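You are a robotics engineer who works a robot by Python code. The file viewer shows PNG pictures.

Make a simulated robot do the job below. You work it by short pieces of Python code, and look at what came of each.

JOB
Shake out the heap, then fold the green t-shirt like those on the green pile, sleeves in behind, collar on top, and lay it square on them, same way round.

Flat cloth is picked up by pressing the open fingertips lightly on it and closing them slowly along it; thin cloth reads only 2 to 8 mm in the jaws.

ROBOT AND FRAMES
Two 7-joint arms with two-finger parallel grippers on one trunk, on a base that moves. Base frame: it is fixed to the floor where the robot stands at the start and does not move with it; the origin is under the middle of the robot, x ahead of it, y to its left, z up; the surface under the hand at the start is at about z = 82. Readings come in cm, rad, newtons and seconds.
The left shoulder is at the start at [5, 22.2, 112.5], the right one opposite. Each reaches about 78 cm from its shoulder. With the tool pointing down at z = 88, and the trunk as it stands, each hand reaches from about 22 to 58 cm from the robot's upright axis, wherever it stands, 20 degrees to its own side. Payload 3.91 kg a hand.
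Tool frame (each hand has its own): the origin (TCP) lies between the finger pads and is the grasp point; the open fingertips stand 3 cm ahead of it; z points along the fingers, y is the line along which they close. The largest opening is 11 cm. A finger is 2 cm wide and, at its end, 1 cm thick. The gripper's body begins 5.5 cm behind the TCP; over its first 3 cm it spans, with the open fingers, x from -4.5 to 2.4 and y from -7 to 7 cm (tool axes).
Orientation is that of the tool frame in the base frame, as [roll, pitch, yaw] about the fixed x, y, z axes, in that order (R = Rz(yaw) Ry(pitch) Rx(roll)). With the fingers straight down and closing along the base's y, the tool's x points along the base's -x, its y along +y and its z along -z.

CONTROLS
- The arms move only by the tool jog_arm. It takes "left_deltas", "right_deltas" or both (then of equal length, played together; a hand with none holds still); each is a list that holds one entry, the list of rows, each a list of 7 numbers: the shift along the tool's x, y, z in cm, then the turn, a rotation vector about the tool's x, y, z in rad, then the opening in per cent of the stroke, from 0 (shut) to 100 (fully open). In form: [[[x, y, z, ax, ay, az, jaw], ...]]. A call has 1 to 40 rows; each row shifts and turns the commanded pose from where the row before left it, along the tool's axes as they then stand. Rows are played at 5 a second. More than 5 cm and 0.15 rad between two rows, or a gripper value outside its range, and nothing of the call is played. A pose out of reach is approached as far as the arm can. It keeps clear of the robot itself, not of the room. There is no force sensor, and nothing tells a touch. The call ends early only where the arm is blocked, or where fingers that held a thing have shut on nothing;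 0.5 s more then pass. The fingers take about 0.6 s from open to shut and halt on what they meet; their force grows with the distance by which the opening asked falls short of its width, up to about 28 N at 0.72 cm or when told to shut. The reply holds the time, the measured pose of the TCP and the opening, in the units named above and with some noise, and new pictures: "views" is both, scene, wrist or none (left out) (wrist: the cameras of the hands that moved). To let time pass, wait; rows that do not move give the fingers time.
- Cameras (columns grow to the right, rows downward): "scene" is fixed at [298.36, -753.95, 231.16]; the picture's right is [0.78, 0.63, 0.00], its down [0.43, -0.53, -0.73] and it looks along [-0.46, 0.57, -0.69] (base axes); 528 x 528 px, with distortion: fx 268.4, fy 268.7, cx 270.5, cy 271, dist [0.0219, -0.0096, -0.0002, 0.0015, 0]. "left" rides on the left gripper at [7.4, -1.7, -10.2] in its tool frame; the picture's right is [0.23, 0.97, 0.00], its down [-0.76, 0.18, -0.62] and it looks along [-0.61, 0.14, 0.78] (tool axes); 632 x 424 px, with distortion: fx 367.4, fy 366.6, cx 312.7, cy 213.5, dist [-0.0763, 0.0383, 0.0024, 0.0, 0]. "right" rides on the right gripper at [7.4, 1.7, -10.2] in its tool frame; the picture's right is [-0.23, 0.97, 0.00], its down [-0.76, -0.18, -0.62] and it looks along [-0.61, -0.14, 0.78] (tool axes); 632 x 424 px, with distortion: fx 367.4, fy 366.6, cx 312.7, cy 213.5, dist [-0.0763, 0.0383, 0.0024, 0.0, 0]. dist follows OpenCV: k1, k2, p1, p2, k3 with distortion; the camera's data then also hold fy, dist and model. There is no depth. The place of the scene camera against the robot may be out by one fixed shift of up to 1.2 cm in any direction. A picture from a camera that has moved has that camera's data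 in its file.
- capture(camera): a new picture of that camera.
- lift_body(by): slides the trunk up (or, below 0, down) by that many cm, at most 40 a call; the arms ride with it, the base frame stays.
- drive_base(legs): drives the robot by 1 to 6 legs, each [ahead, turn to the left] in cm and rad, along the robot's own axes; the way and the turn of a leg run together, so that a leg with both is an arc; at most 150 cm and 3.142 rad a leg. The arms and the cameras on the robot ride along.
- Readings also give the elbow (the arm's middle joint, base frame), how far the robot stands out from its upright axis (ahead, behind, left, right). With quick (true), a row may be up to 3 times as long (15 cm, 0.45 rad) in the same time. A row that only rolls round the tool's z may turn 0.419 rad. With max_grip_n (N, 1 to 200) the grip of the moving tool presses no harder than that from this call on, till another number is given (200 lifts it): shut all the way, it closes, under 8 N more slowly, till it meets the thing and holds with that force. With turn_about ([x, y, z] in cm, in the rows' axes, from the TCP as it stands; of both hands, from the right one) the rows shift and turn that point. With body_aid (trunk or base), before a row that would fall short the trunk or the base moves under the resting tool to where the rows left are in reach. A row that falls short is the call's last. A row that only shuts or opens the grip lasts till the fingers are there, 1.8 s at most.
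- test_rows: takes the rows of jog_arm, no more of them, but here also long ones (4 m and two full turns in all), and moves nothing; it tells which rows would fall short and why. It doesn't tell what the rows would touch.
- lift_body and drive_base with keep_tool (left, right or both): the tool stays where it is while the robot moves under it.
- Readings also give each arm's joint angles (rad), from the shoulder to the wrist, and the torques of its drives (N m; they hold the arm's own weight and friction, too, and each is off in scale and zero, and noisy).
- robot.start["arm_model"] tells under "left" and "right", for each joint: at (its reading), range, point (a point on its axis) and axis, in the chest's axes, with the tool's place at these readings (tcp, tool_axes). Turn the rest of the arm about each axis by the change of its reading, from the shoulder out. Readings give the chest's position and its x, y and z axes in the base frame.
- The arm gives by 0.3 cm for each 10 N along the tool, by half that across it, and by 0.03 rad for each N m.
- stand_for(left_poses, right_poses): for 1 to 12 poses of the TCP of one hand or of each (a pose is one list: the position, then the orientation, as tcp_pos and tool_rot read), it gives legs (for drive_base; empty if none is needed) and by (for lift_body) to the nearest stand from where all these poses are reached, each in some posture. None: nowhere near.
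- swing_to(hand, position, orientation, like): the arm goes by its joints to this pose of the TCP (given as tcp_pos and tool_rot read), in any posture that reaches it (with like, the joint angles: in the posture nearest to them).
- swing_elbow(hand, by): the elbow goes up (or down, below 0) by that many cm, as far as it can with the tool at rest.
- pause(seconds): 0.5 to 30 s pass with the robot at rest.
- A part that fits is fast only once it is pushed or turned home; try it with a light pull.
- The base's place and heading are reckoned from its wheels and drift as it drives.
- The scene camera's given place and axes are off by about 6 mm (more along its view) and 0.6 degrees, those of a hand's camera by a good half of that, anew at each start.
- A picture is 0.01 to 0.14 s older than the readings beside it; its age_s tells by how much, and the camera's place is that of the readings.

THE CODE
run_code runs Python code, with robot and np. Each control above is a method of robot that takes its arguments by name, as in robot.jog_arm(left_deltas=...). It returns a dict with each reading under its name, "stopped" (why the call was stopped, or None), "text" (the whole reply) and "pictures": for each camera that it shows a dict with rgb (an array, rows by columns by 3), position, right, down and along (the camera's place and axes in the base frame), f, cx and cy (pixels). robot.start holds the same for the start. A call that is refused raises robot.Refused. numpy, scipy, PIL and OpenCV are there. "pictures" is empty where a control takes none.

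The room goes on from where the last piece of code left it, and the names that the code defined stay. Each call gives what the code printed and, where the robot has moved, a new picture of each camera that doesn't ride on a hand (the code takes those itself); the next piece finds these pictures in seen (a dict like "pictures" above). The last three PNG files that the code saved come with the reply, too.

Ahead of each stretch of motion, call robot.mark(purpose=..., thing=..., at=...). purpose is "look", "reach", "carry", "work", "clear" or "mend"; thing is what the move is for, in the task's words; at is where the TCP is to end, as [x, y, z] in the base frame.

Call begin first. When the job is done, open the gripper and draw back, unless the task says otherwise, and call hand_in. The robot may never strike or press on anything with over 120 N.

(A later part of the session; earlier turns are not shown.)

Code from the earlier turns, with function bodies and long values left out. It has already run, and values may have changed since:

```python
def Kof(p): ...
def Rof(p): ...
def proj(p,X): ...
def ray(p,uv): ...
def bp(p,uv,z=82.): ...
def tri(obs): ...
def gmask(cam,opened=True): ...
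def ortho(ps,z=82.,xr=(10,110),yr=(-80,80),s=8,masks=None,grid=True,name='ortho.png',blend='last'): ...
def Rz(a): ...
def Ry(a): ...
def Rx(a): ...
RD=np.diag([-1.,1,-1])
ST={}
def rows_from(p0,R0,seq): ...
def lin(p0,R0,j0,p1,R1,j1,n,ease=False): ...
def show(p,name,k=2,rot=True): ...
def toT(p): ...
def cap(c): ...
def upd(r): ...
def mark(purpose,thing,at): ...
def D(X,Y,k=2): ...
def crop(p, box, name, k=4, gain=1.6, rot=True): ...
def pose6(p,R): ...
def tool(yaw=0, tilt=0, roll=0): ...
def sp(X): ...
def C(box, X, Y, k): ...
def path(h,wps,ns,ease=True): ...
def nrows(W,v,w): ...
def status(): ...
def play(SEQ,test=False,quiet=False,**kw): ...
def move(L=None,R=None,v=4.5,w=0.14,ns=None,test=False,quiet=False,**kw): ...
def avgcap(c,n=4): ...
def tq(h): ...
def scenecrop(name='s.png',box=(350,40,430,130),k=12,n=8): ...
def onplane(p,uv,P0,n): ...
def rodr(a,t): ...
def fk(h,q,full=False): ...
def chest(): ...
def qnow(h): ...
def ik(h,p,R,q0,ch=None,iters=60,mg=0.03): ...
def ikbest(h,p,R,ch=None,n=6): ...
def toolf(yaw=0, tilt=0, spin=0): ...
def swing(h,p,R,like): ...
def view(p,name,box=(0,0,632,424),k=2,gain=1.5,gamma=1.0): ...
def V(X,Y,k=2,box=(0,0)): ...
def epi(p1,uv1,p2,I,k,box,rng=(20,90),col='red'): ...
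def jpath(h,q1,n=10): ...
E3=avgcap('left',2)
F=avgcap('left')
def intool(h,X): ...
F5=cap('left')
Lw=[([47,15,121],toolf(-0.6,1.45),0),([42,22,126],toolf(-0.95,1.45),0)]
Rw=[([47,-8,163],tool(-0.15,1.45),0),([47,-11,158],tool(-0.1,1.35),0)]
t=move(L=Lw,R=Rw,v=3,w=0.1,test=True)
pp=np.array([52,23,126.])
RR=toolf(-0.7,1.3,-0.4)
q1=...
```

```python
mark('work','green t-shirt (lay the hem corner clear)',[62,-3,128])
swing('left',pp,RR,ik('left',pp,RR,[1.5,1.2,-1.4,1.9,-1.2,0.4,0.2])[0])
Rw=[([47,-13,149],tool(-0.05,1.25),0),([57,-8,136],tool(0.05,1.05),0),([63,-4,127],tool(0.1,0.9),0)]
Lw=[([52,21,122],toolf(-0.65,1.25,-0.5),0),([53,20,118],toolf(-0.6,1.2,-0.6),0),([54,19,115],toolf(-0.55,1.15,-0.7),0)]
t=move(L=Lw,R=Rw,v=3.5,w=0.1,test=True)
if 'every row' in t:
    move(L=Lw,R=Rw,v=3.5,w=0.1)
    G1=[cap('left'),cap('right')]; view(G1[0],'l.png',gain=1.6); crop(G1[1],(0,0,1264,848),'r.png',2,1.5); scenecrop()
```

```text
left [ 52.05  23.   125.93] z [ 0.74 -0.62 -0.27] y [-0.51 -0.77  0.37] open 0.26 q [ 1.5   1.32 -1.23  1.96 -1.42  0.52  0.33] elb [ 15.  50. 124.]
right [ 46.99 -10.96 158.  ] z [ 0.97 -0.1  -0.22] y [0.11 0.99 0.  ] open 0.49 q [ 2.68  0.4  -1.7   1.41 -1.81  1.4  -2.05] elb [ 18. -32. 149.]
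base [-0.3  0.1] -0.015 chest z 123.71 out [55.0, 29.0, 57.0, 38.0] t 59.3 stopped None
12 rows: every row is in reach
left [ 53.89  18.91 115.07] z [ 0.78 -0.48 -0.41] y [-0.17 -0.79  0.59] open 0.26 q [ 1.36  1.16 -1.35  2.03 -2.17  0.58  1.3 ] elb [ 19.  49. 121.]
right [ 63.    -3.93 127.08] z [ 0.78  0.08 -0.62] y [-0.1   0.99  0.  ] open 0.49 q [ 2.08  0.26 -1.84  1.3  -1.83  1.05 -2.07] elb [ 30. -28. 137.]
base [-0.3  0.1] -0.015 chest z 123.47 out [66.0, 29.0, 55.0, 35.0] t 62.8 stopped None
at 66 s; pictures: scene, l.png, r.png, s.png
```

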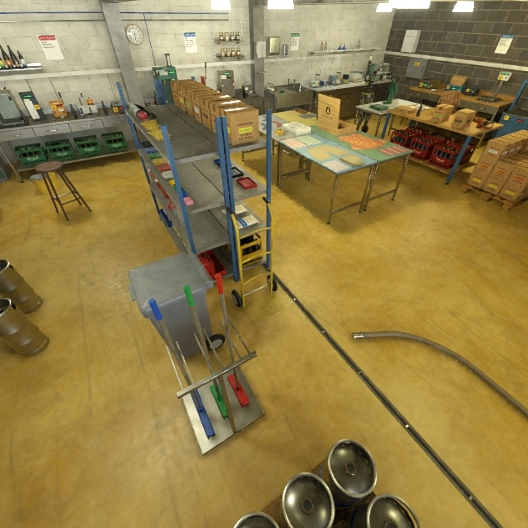

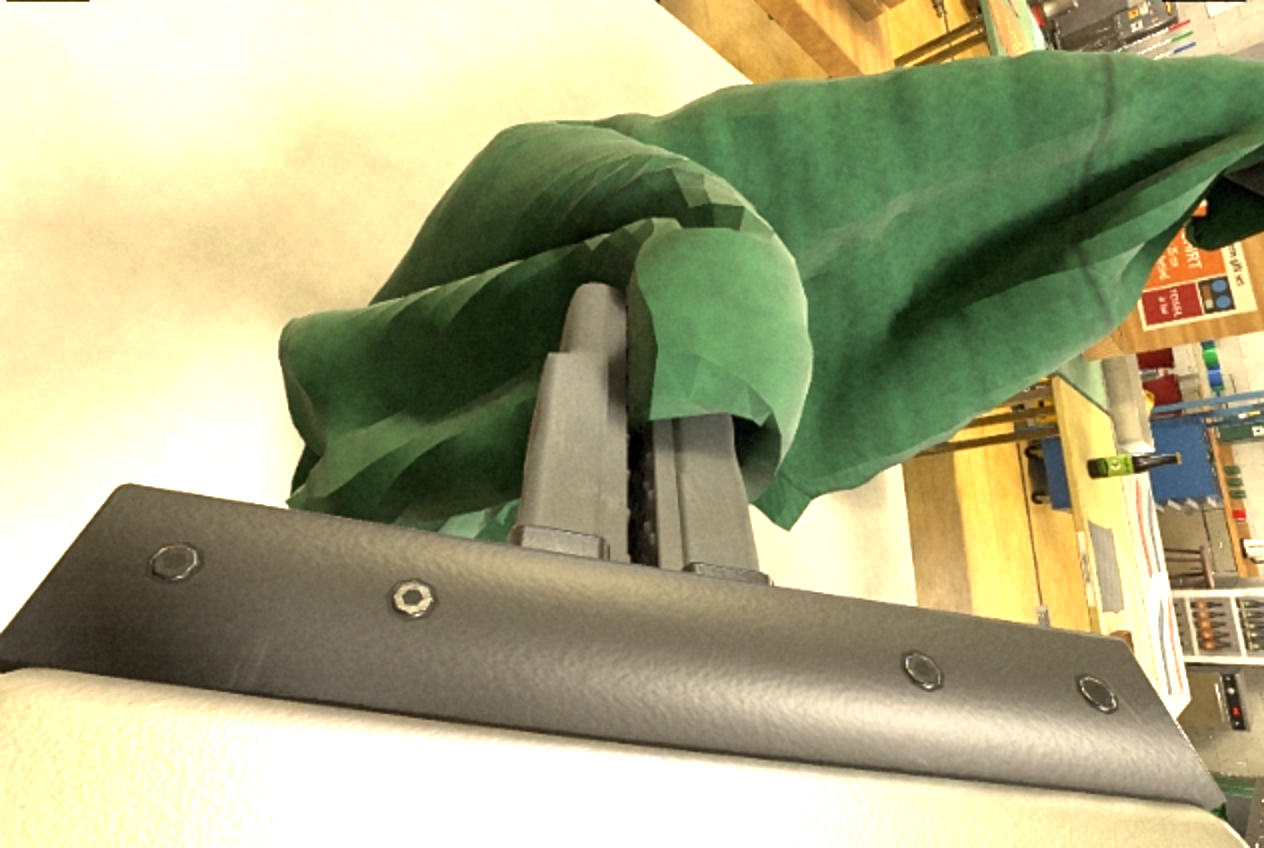

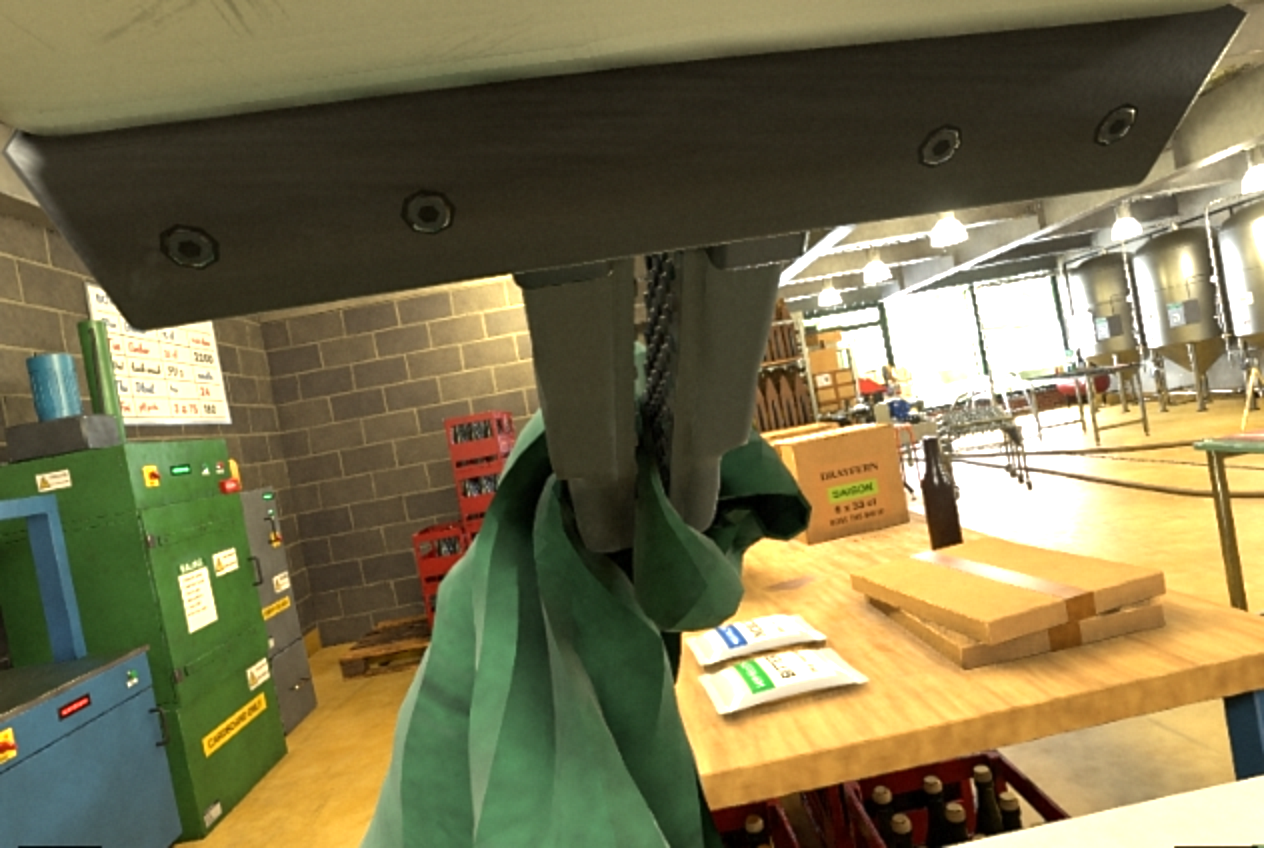

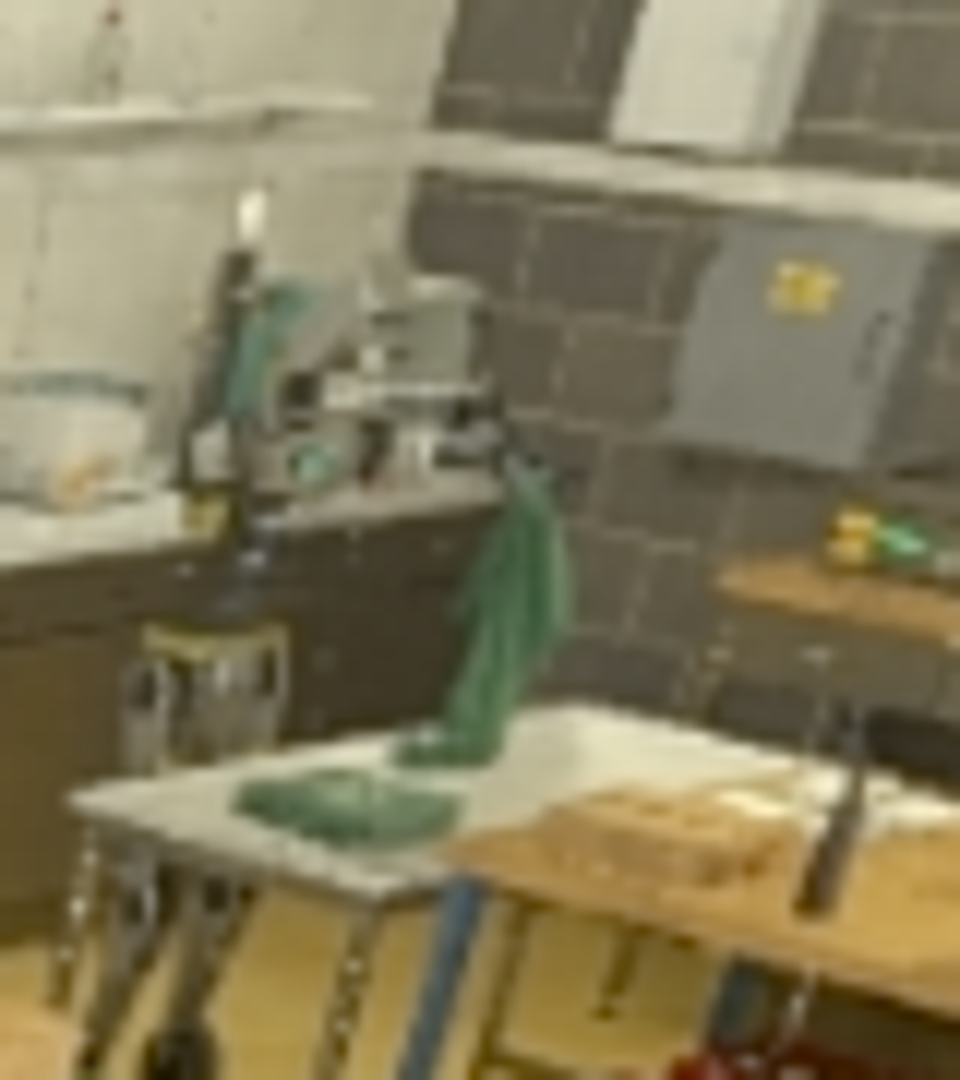

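```python
mark('clear','green t-shirt (let the sleeve go)',[68,0,116])
Rw=[([68,-1,116],tool(0.1,0.75),0),([68,-1,116],None,60)]
t=move(R=Rw,ns=[4,2],test=True)
if 'every row' in t:
    move(R=Rw,ns=[4,2],quiet=True)
    mark('reach','green t-shirt (hem corner)',[48,-12,86])
    Rw=[([56,-12,118],tool(0.05,0.4),80),([38,-14,112],tool(0,0),80)]
    t=move(R=Rw,test=True)
    if 'every row' in t: move(R=Rw)
    G2=[cap('left'),avgcap('right',2)]; view(G2[0],'l.png',gain=1.6); crop(G2[1],(0,0,1264,848),'r.png',2,1.4)
```

```text
6 rows: every row is in reach
9 rows: every row is in reach
left [ 53.95  19.   115.02] z [ 0.78 -0.48 -0.41] y [-0.17 -0.79  0.59] open 0.26 q [ 1.37  1.16 -1.35  2.02 -2.17  0.58  1.3 ] elb [ 19.  49. 121.]
right [ 38.01 -13.99 111.91] z [ 0. -0. -1.] y [-0.  1. -0.] open 8.8 q [ 2.04  0.7  -1.86  2.   -1.24  1.45 -1.93] elb [ 26. -40. 134.]
base [-0.3  0.1] -0.015 chest z 123.39 out [57.0, 29.0, 55.0, 46.0] t 70.2 stopped None
at 70 s; pictures: scene, l.png, r.png
```

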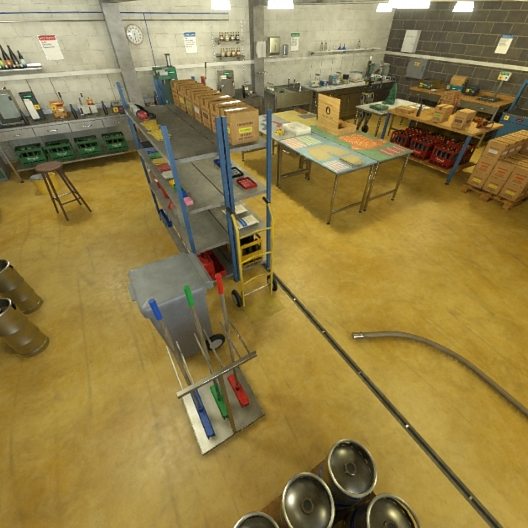

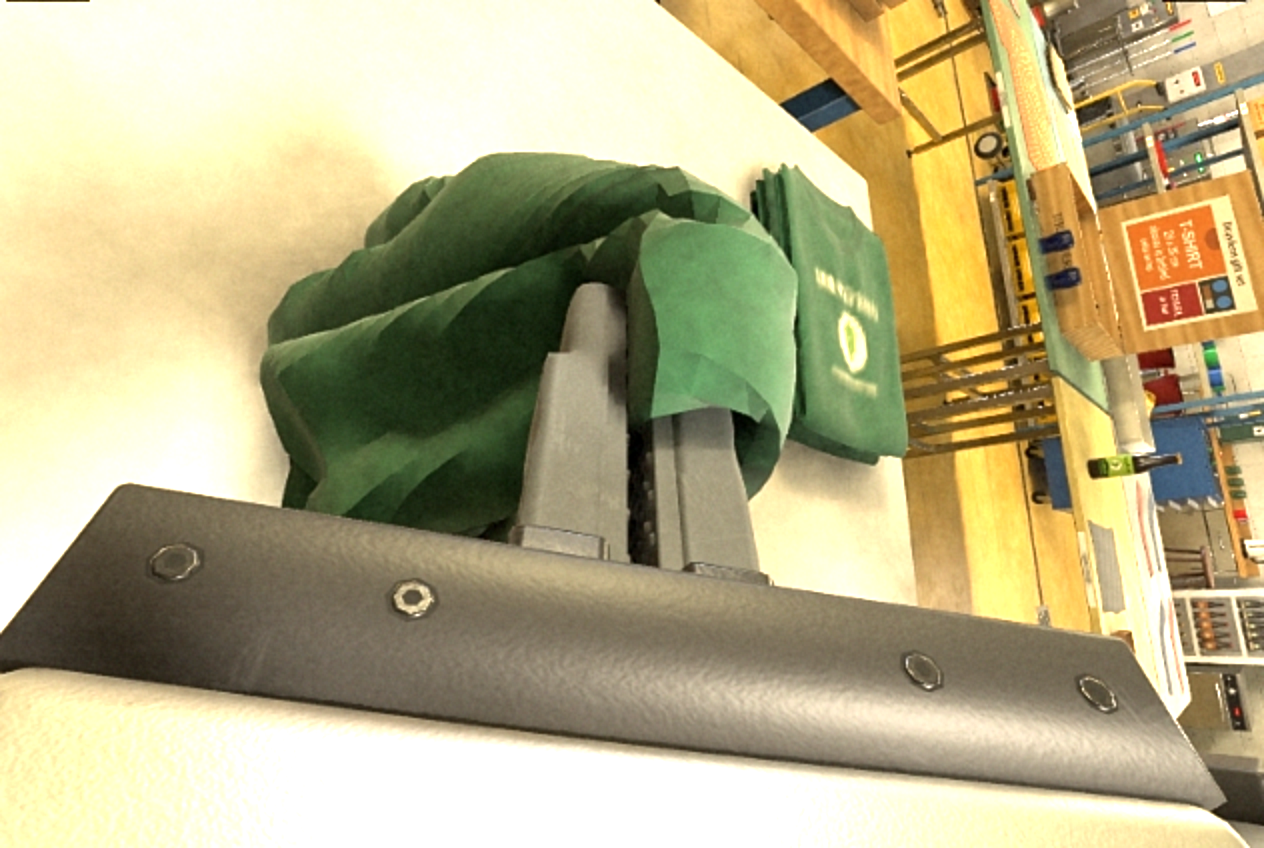

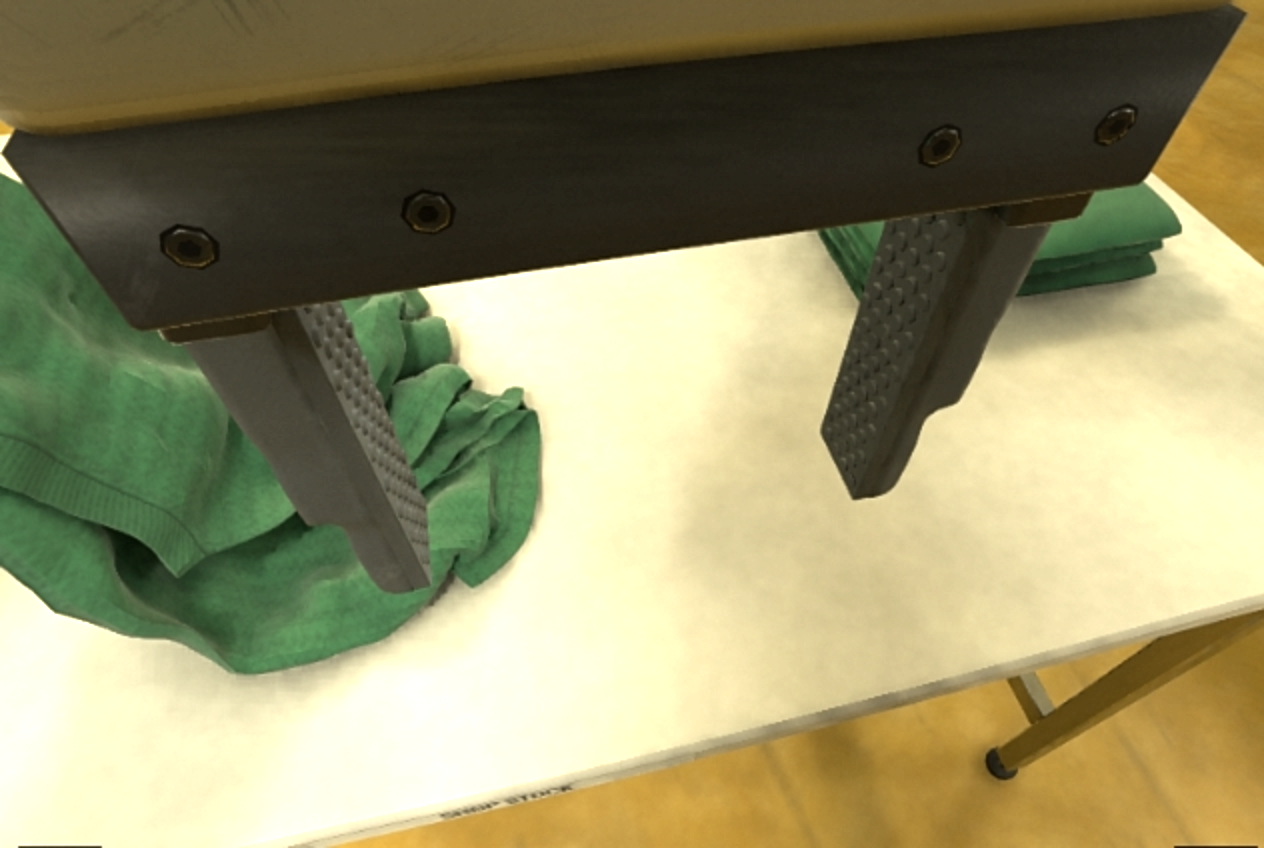

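```python
G3=avgcap('right',6)
crop(G3,(300,260,600,660),'a.png',5,2.0)
for X,Y in [(473,587),(538,412),(520,388),(430,600),(240,672)]: print(X,Y,bp(G3,D(X,Y),82.5).round(1))
```

```text
473 587 [51.4 -7.2 82.5]
538 412 [ 63.7 -12.9  82.5]
520 388 [ 66.2 -12.   82.5]
430 600 [51.1 -4.7 82.5]
240 672 [49.   5.9 82.5]
at 70 s; pictures: a.png
```

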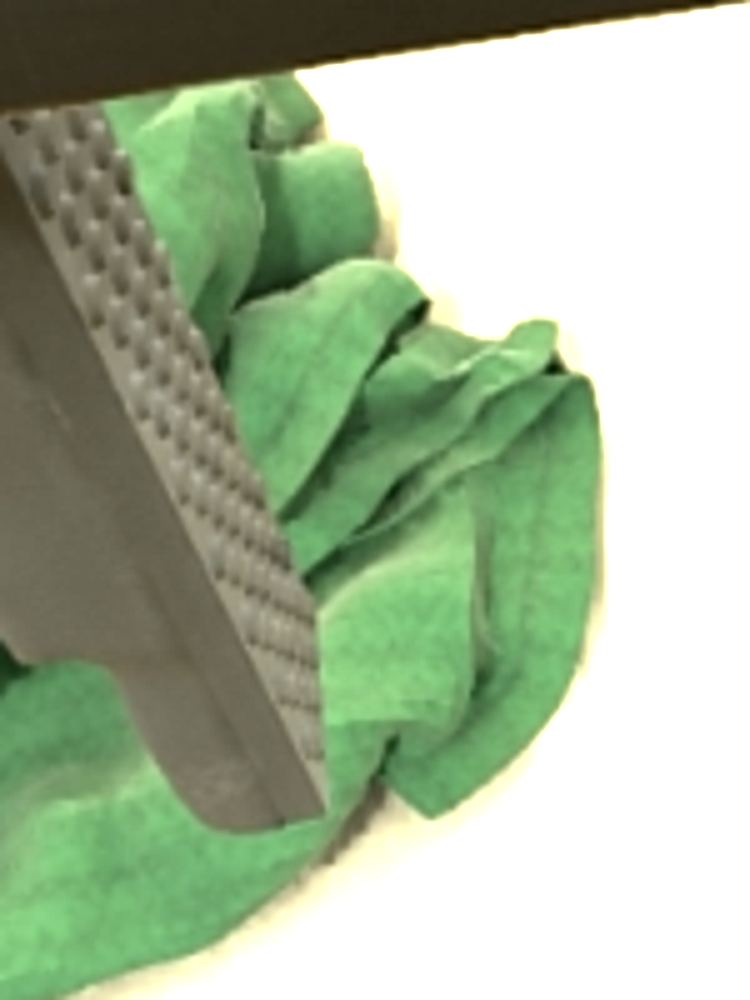

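```python
Rw=[([47,-12,103],tool(-1.2),60),([52.5,-8,96],tool(-2.3),50)]
t=move(R=Rw,test=True,w=0.148)
if 'every row' in t:
    mark('reach','green t-shirt (hem corner)',[52.5,-7,85])
    move(R=Rw,w=0.148)
    G4=avgcap('right',3); view(G4,'r.png',gain=1.6)
    ortho([G4],z=82.5,xr=(40,66),yr=(-22,4),s=32,masks=[np.ones((424,632),np.uint8)],name='a.png')
```

```text
17 rows: every row is in reach
left [ 53.96  18.99 115.04] z [ 0.78 -0.48 -0.41] y [-0.18 -0.79  0.59] open 0.26 q [ 1.37  1.16 -1.35  2.02 -2.17  0.58  1.3 ] elb [ 19.  49. 121.]
right [52.56 -8.   96.  ] z [-0.    0.01 -1.  ] y [ 0.74 -0.67 -0.01] open 5.6 q [ 1.7   0.22 -2.1   1.2  -1.24  1.15  0.03] elb [ 34. -27. 126.]
base [-0.3  0.1] -0.015 chest z 123.4 out [61.0, 29.0, 55.0, 34.0] t 74.2 stopped None
at 74 s; pictures: scene, r.png, a.png
```

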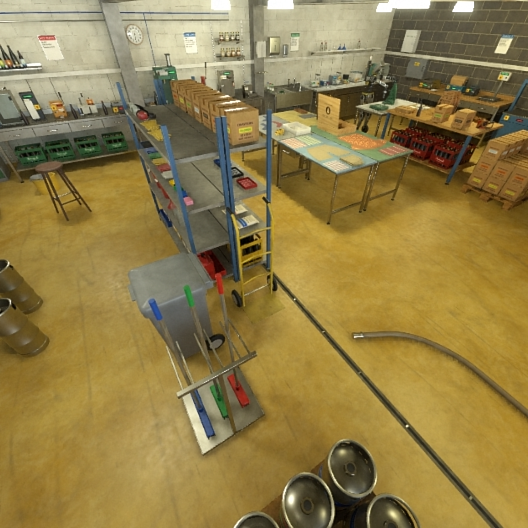

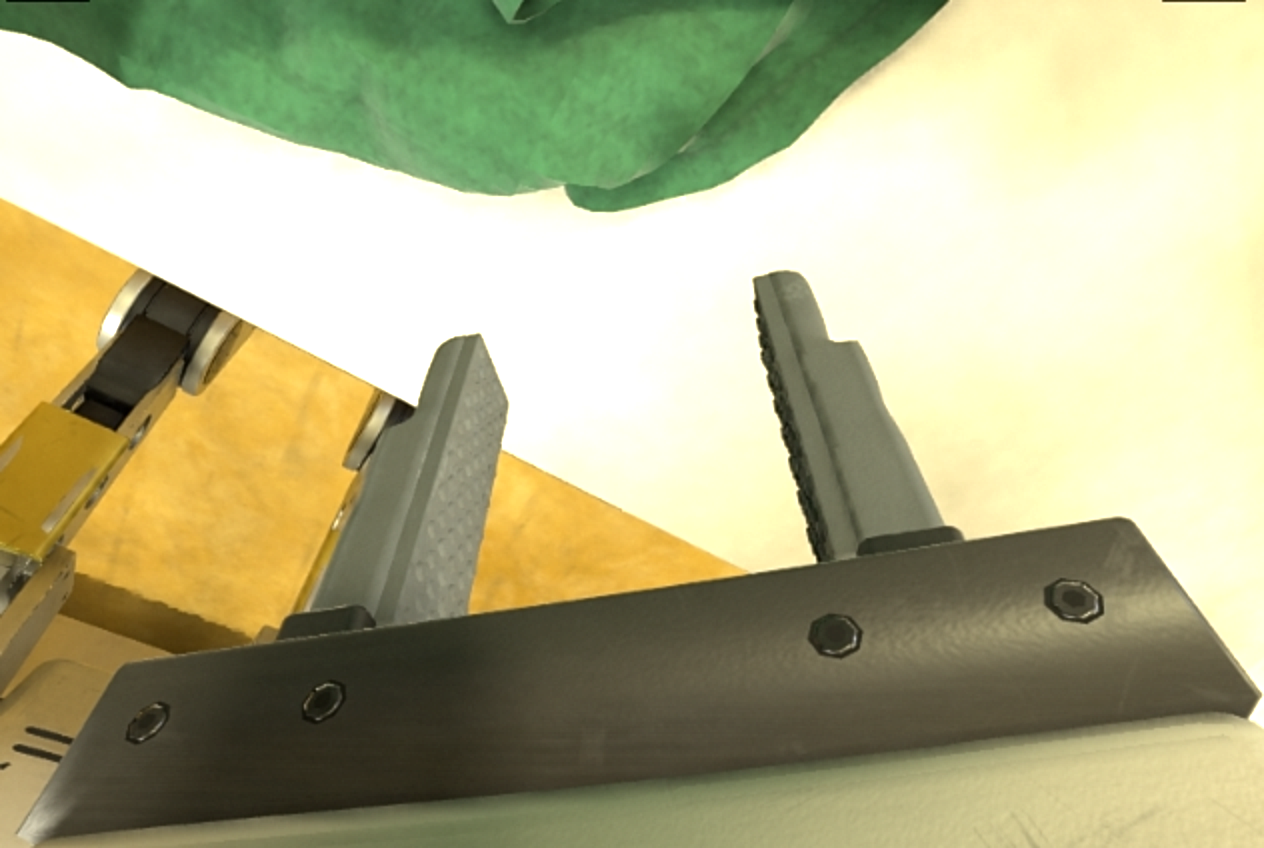

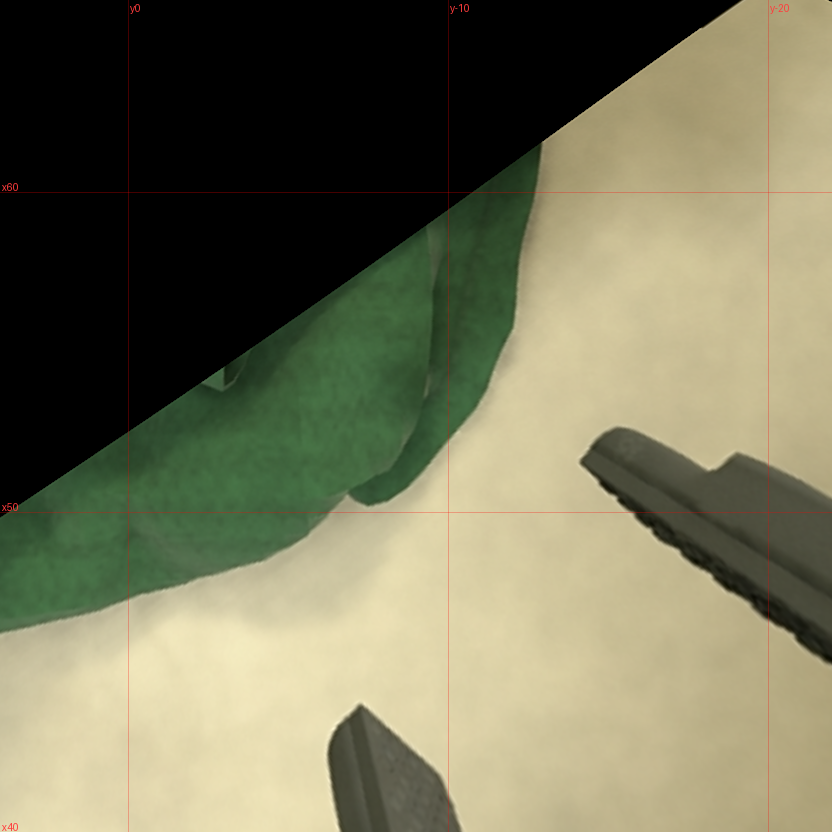

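```python
mark('reach','green t-shirt (hem corner)',[52.4,-7.9,85.1])
move(R=[([52.4,-7.9,88],tool(-2.36),40),([52.4,-7.9,85.15],None,40)],ns=[3,2])
print(tq('right'))
G5=cap('right'); view(G5,'a.png',gain=1.6)
move(R=[(None,None,0)],ns=[5])
print(tq('right'))
G6=cap('right'); view(G6,'b.png',gain=1.6)
```

```text
left [ 53.89  18.99 115.1 ] z [ 0.78 -0.48 -0.41] y [-0.17 -0.79  0.59] open 0.26 q [ 1.37  1.16 -1.35  2.02 -2.17  0.58  1.3 ] elb [ 19.  49. 121.]
right [52.43 -7.99 85.32] z [ 0.   -0.01 -1.  ] y [ 0.71 -0.71  0.01] open 4.4 q [ 1.46  0.12 -2.16  1.   -1.32  1.01  0.04] elb [ 34. -25. 119.]
base [-0.3  0.1] -0.015 chest z 123.42 out [61.0, 29.0, 55.0, 32.0] t 75.5 stopped None
[12.14  0.48  3.27 -1.31  0.   -0.16  0.1 ]
left [ 53.92  19.   115.07] z [ 0.78 -0.48 -0.41] y [-0.17 -0.79  0.59] open 0.26 q [ 1.37  1.16 -1.35  2.02 -2.17  0.58  1.3 ] elb [ 19.  49. 121.]
right [52.42 -7.97 85.26] z [ 0.   -0.01 -1.  ] y [ 0.71 -0.71  0.01] open 0.43 q [ 1.46  0.12 -2.16  1.   -1.32  1.01  0.04] elb [ 34. -25. 119.]
base [-0.3  0.1] -0.015 chest z 123.4 out [61.0, 29.0, 55.0, 32.0] t 77.8 stopped None
[12.97 -0.34  3.36 -1.48  0.05 -0.08  0.15]
at 78 s; pictures: scene, a.png, b.png
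```

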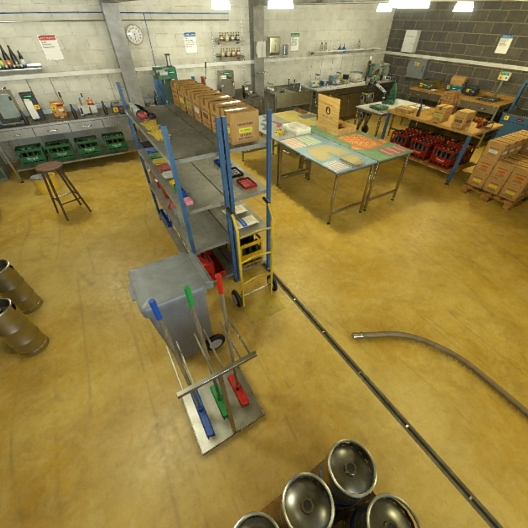

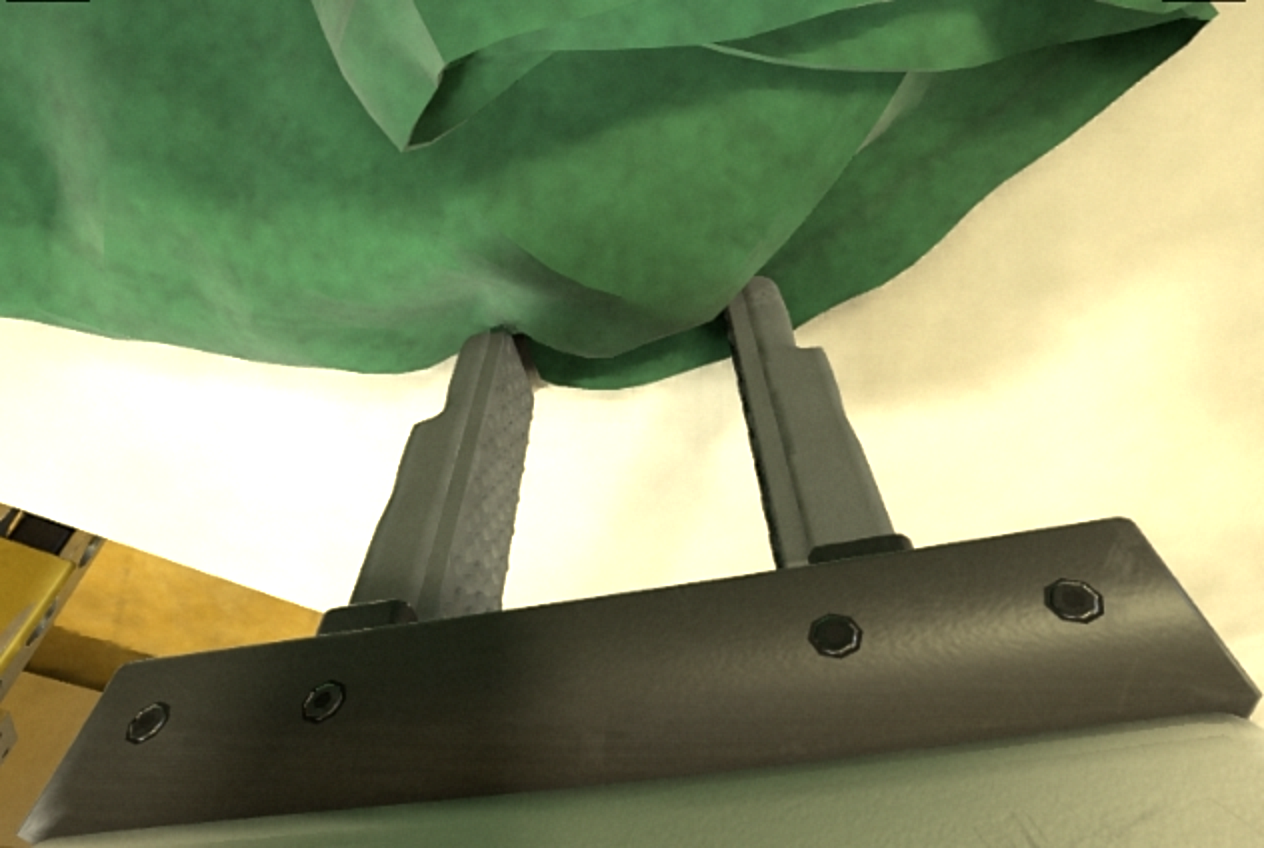

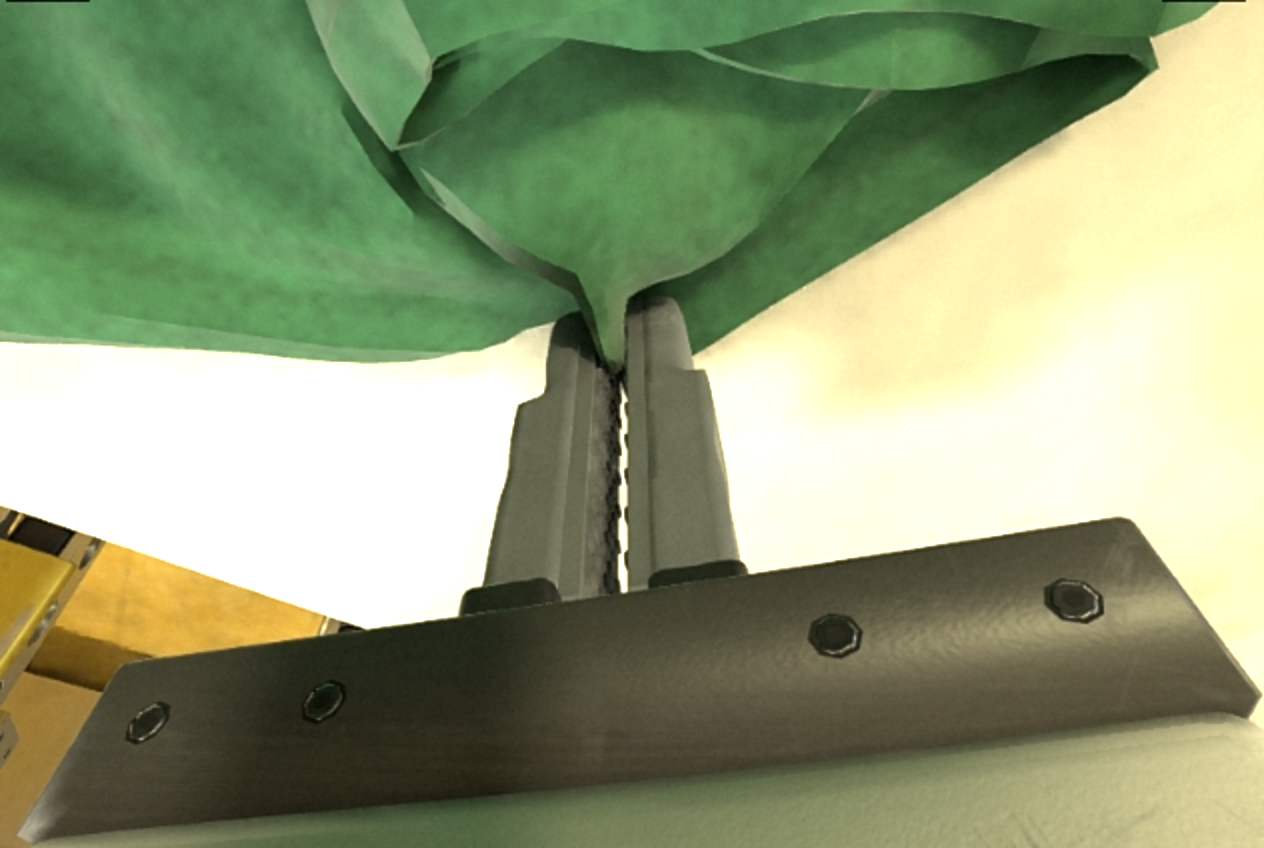

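```python
def toolg(yaw=0,tilt=0,spin=0): return Rz(yaw)@Ry(-tilt)@RD@Rz(spin)
H=np.pi/2
Lw=[([53,19,119],toolg(-0.55,1.1,2.2),0),([52,22,135],toolg(-0.55,1.1,1.9),0),([52,24,151],toolg(-0.55,1.15,H),0)]
Rw=[([52,-11,100],toolg(0,0.1,2.1),0),([52,-20,128],toolg(0.2,0.7,1.8),0),([52,-24,151],toolg(0.3,1.15,H),0)]
t=move(L=Lw,R=Rw,test=True)
if 'every row' in t:
    mark('work','green t-shirt (lift and spread to shake out)',Rw[-1][0])
    move(L=Lw,R=Rw); print(tq('left'),tq('right'))
    K=[cap('left'),cap('right')]; view(K[0],'l.png',gain=1.6); view(K[1],'r.png',gain=1.6); scenecrop(n=3)
```

```text
17 rows: every row is in reach
left [ 52.04  24.01 150.97] z [ 0.78 -0.48 -0.41] y [ 0.35 -0.21  0.91] open 0.26 q [ 2.08  0.82 -1.03  1.31 -1.51  1.38  1.68] elb [ 24.  42. 135.]
right [ 51.92 -24.21 150.9 ] z [ 0.87  0.27 -0.41] y [0.39 0.12 0.91] open 0.42 q [ 2.53  0.83 -1.74  1.41 -1.38  1.11 -1.19] elb [ 17. -43. 141.]
base [-0.3  0.1] -0.015 chest z 123.48 out [56.0, 29.0, 50.0, 49.0] t 81.7 stopped None
[10.4  -1.95  5.6  -0.23 -0.26 -1.04  0.05] [ 9.57 -3.56  4.43 -2.7  -0.36 -1.1   0.16]
at 83 s; pictures: scene, l.png, r.png, s.png
```

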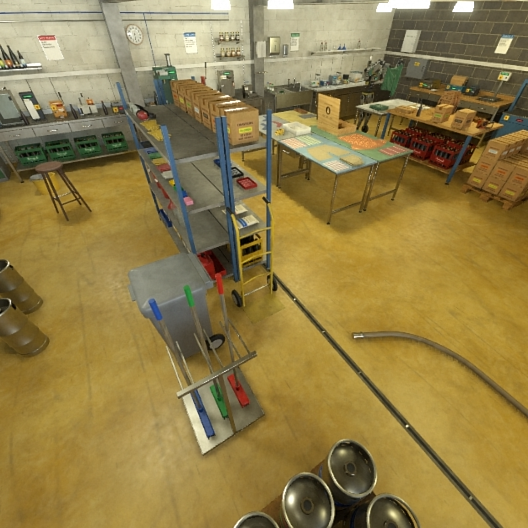

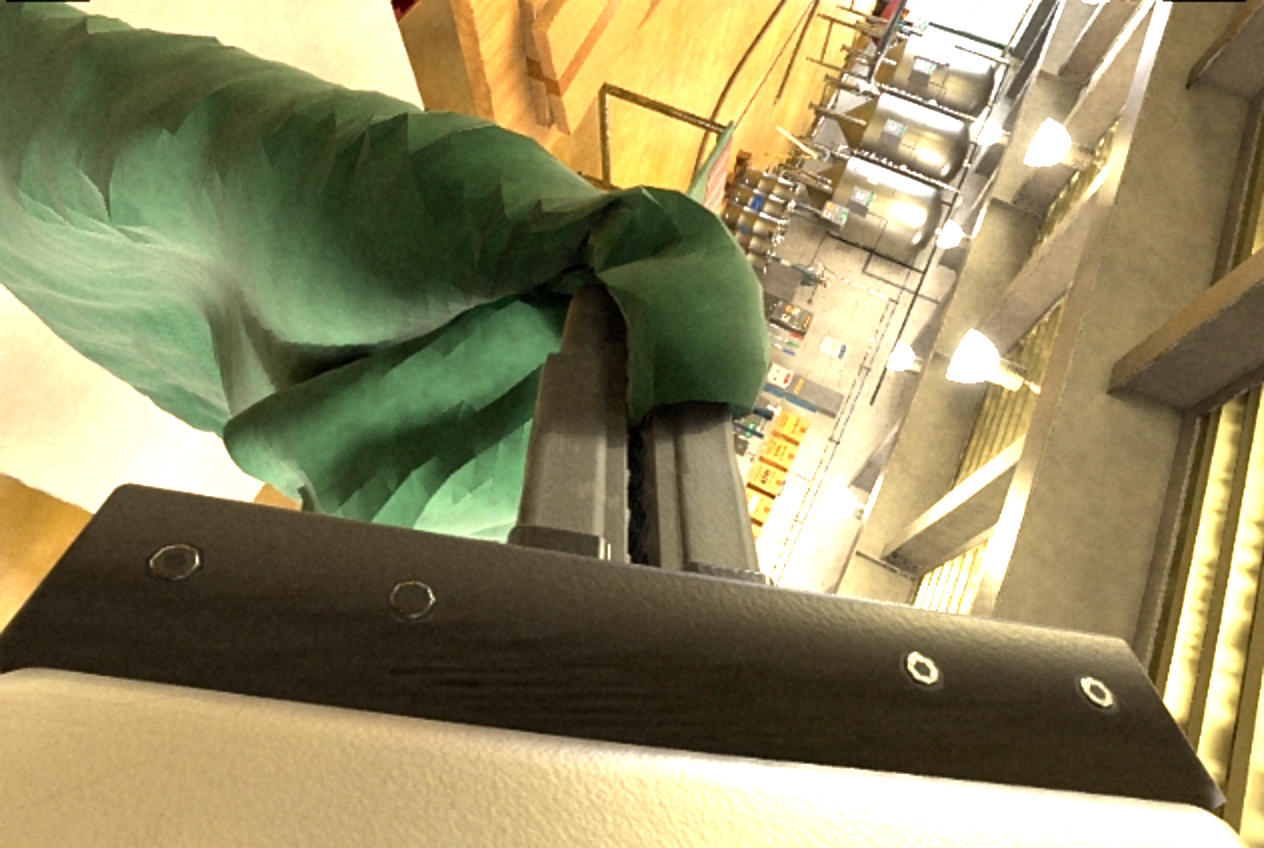

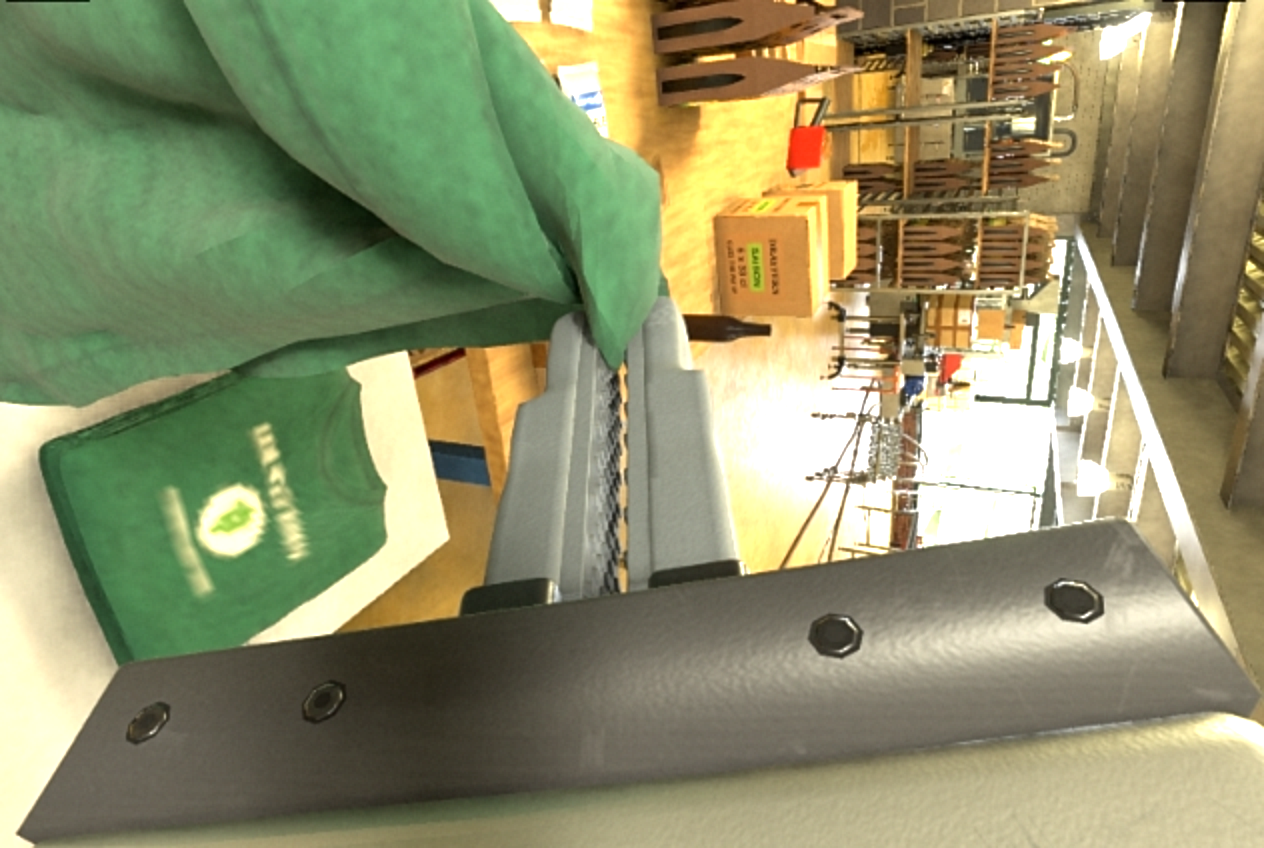

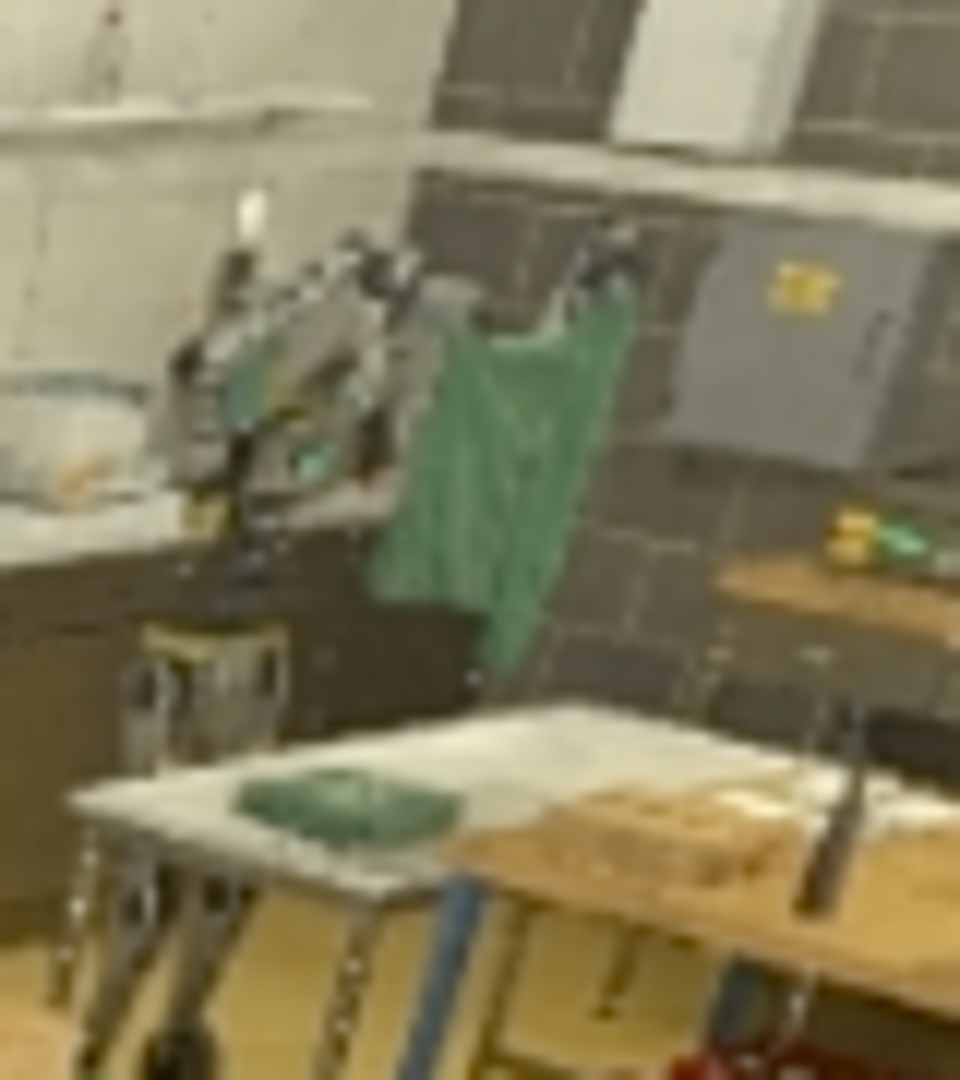

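```python
S0=scenecrop('s.png',box=(375,55,410,102),k=24,n=10)
def SC(X,Y,k=12,box=(350,40)): return np.array([box[0]+(X+.5)/k-.5,box[1]+(Y+.5)/k-.5])
def tip(h): p,R=ST[h]; return p+R[:,2]*3
tl,tr=tip('left'),tip('right'); print(tl,tr)
ul,ur=proj(S0,tl),proj(S0,tr); print((ul-[350,40]+.5)*12,(ur-[350,40]+.5)*12)
off=SC(452,322)-ur; print(off)
for X,Y in [(452,322),(625,292),(500,348),(545,340),(372,592),(485,615),(495,672)]:
    print(X,Y,onplane(S0,SC(X,Y)-off,[54.5,0,0],[1,0,0]).round(1))
```

```text
[ 54.38274521  22.58201165 149.74890587] [ 54.53854229 -23.39984959 149.6761632 ]
[645.39315607 315.35614507] [468.43808745 335.66563406]
[-1.32817395 -1.09713617]
452 322 [ 54.5 -23.4 149.6]
625 292 [ 54.5  20.6 151.2]
500 348 [ 54.5  -9.1 145. ]
545 340 [ 54.5   2.4 145.4]
372 592 [ 54.5 -27.1 110.1]
485 615 [ 54.5   5.8 103.5]
495 672 [54.5 13.  93.6]
at 83 s; pictures: s.png
```

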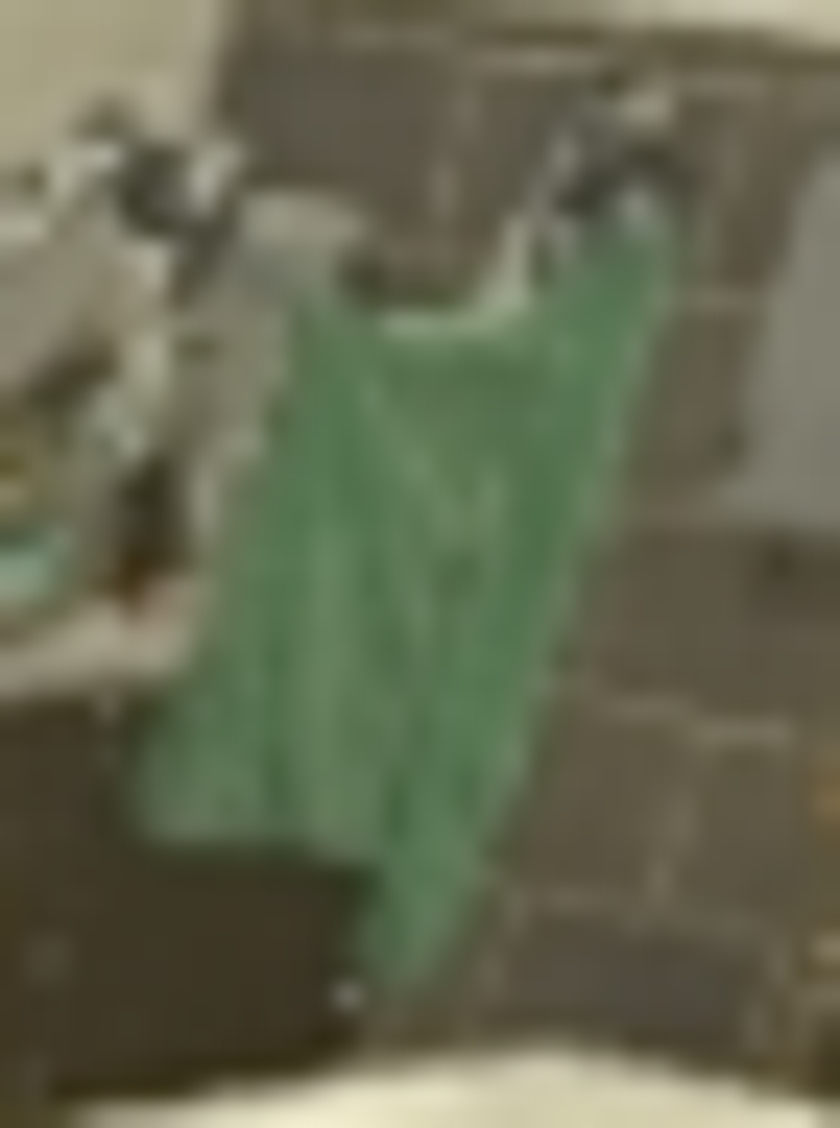

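```python
pl,Rl=ST['left']; pr,Rr=ST['right']
mark('work','green t-shirt (spread to shake out)',pr+[0,-2.5,0])
move(L=[(pl+[0,2.5,0],None,0)],R=[(pr+[0,-2.5,0],None,0)],ns=[4]); print(tq('left'),tq('right'))
K=[cap('left'),cap('right')]; view(K[0],'l.png',gain=1.6); view(K[1],'r.png',gain=1.6); S0=scenecrop('s.png',box=(375,55,410,102),k=24,n=10)
```

```text
left [ 52.05  26.52 150.94] z [ 0.78 -0.48 -0.41] y [ 0.35 -0.21  0.91] open 0.26 q [ 2.08  0.85 -1.02  1.27 -1.48  1.4   1.61] elb [ 23.  43. 135.]
right [ 51.98 -26.71 150.8 ] z [ 0.87  0.27 -0.41] y [0.39 0.12 0.91] open 0.42 q [ 2.54  0.87 -1.76  1.39 -1.35  1.11 -1.26] elb [ 16. -44. 140.]
base [-0.3  0.1] -0.015 chest z 123.49 out [56.0, 29.0, 50.0, 50.0] t 84.7 stopped None
[10.96 -2.38  5.59 -1.08 -0.41 -0.81 -0.04] [ 9.43 -3.84  4.7  -2.64 -0.53 -0.9   0.18]
at 88 s; pictures: scene, l.png, r.png, s.png
```

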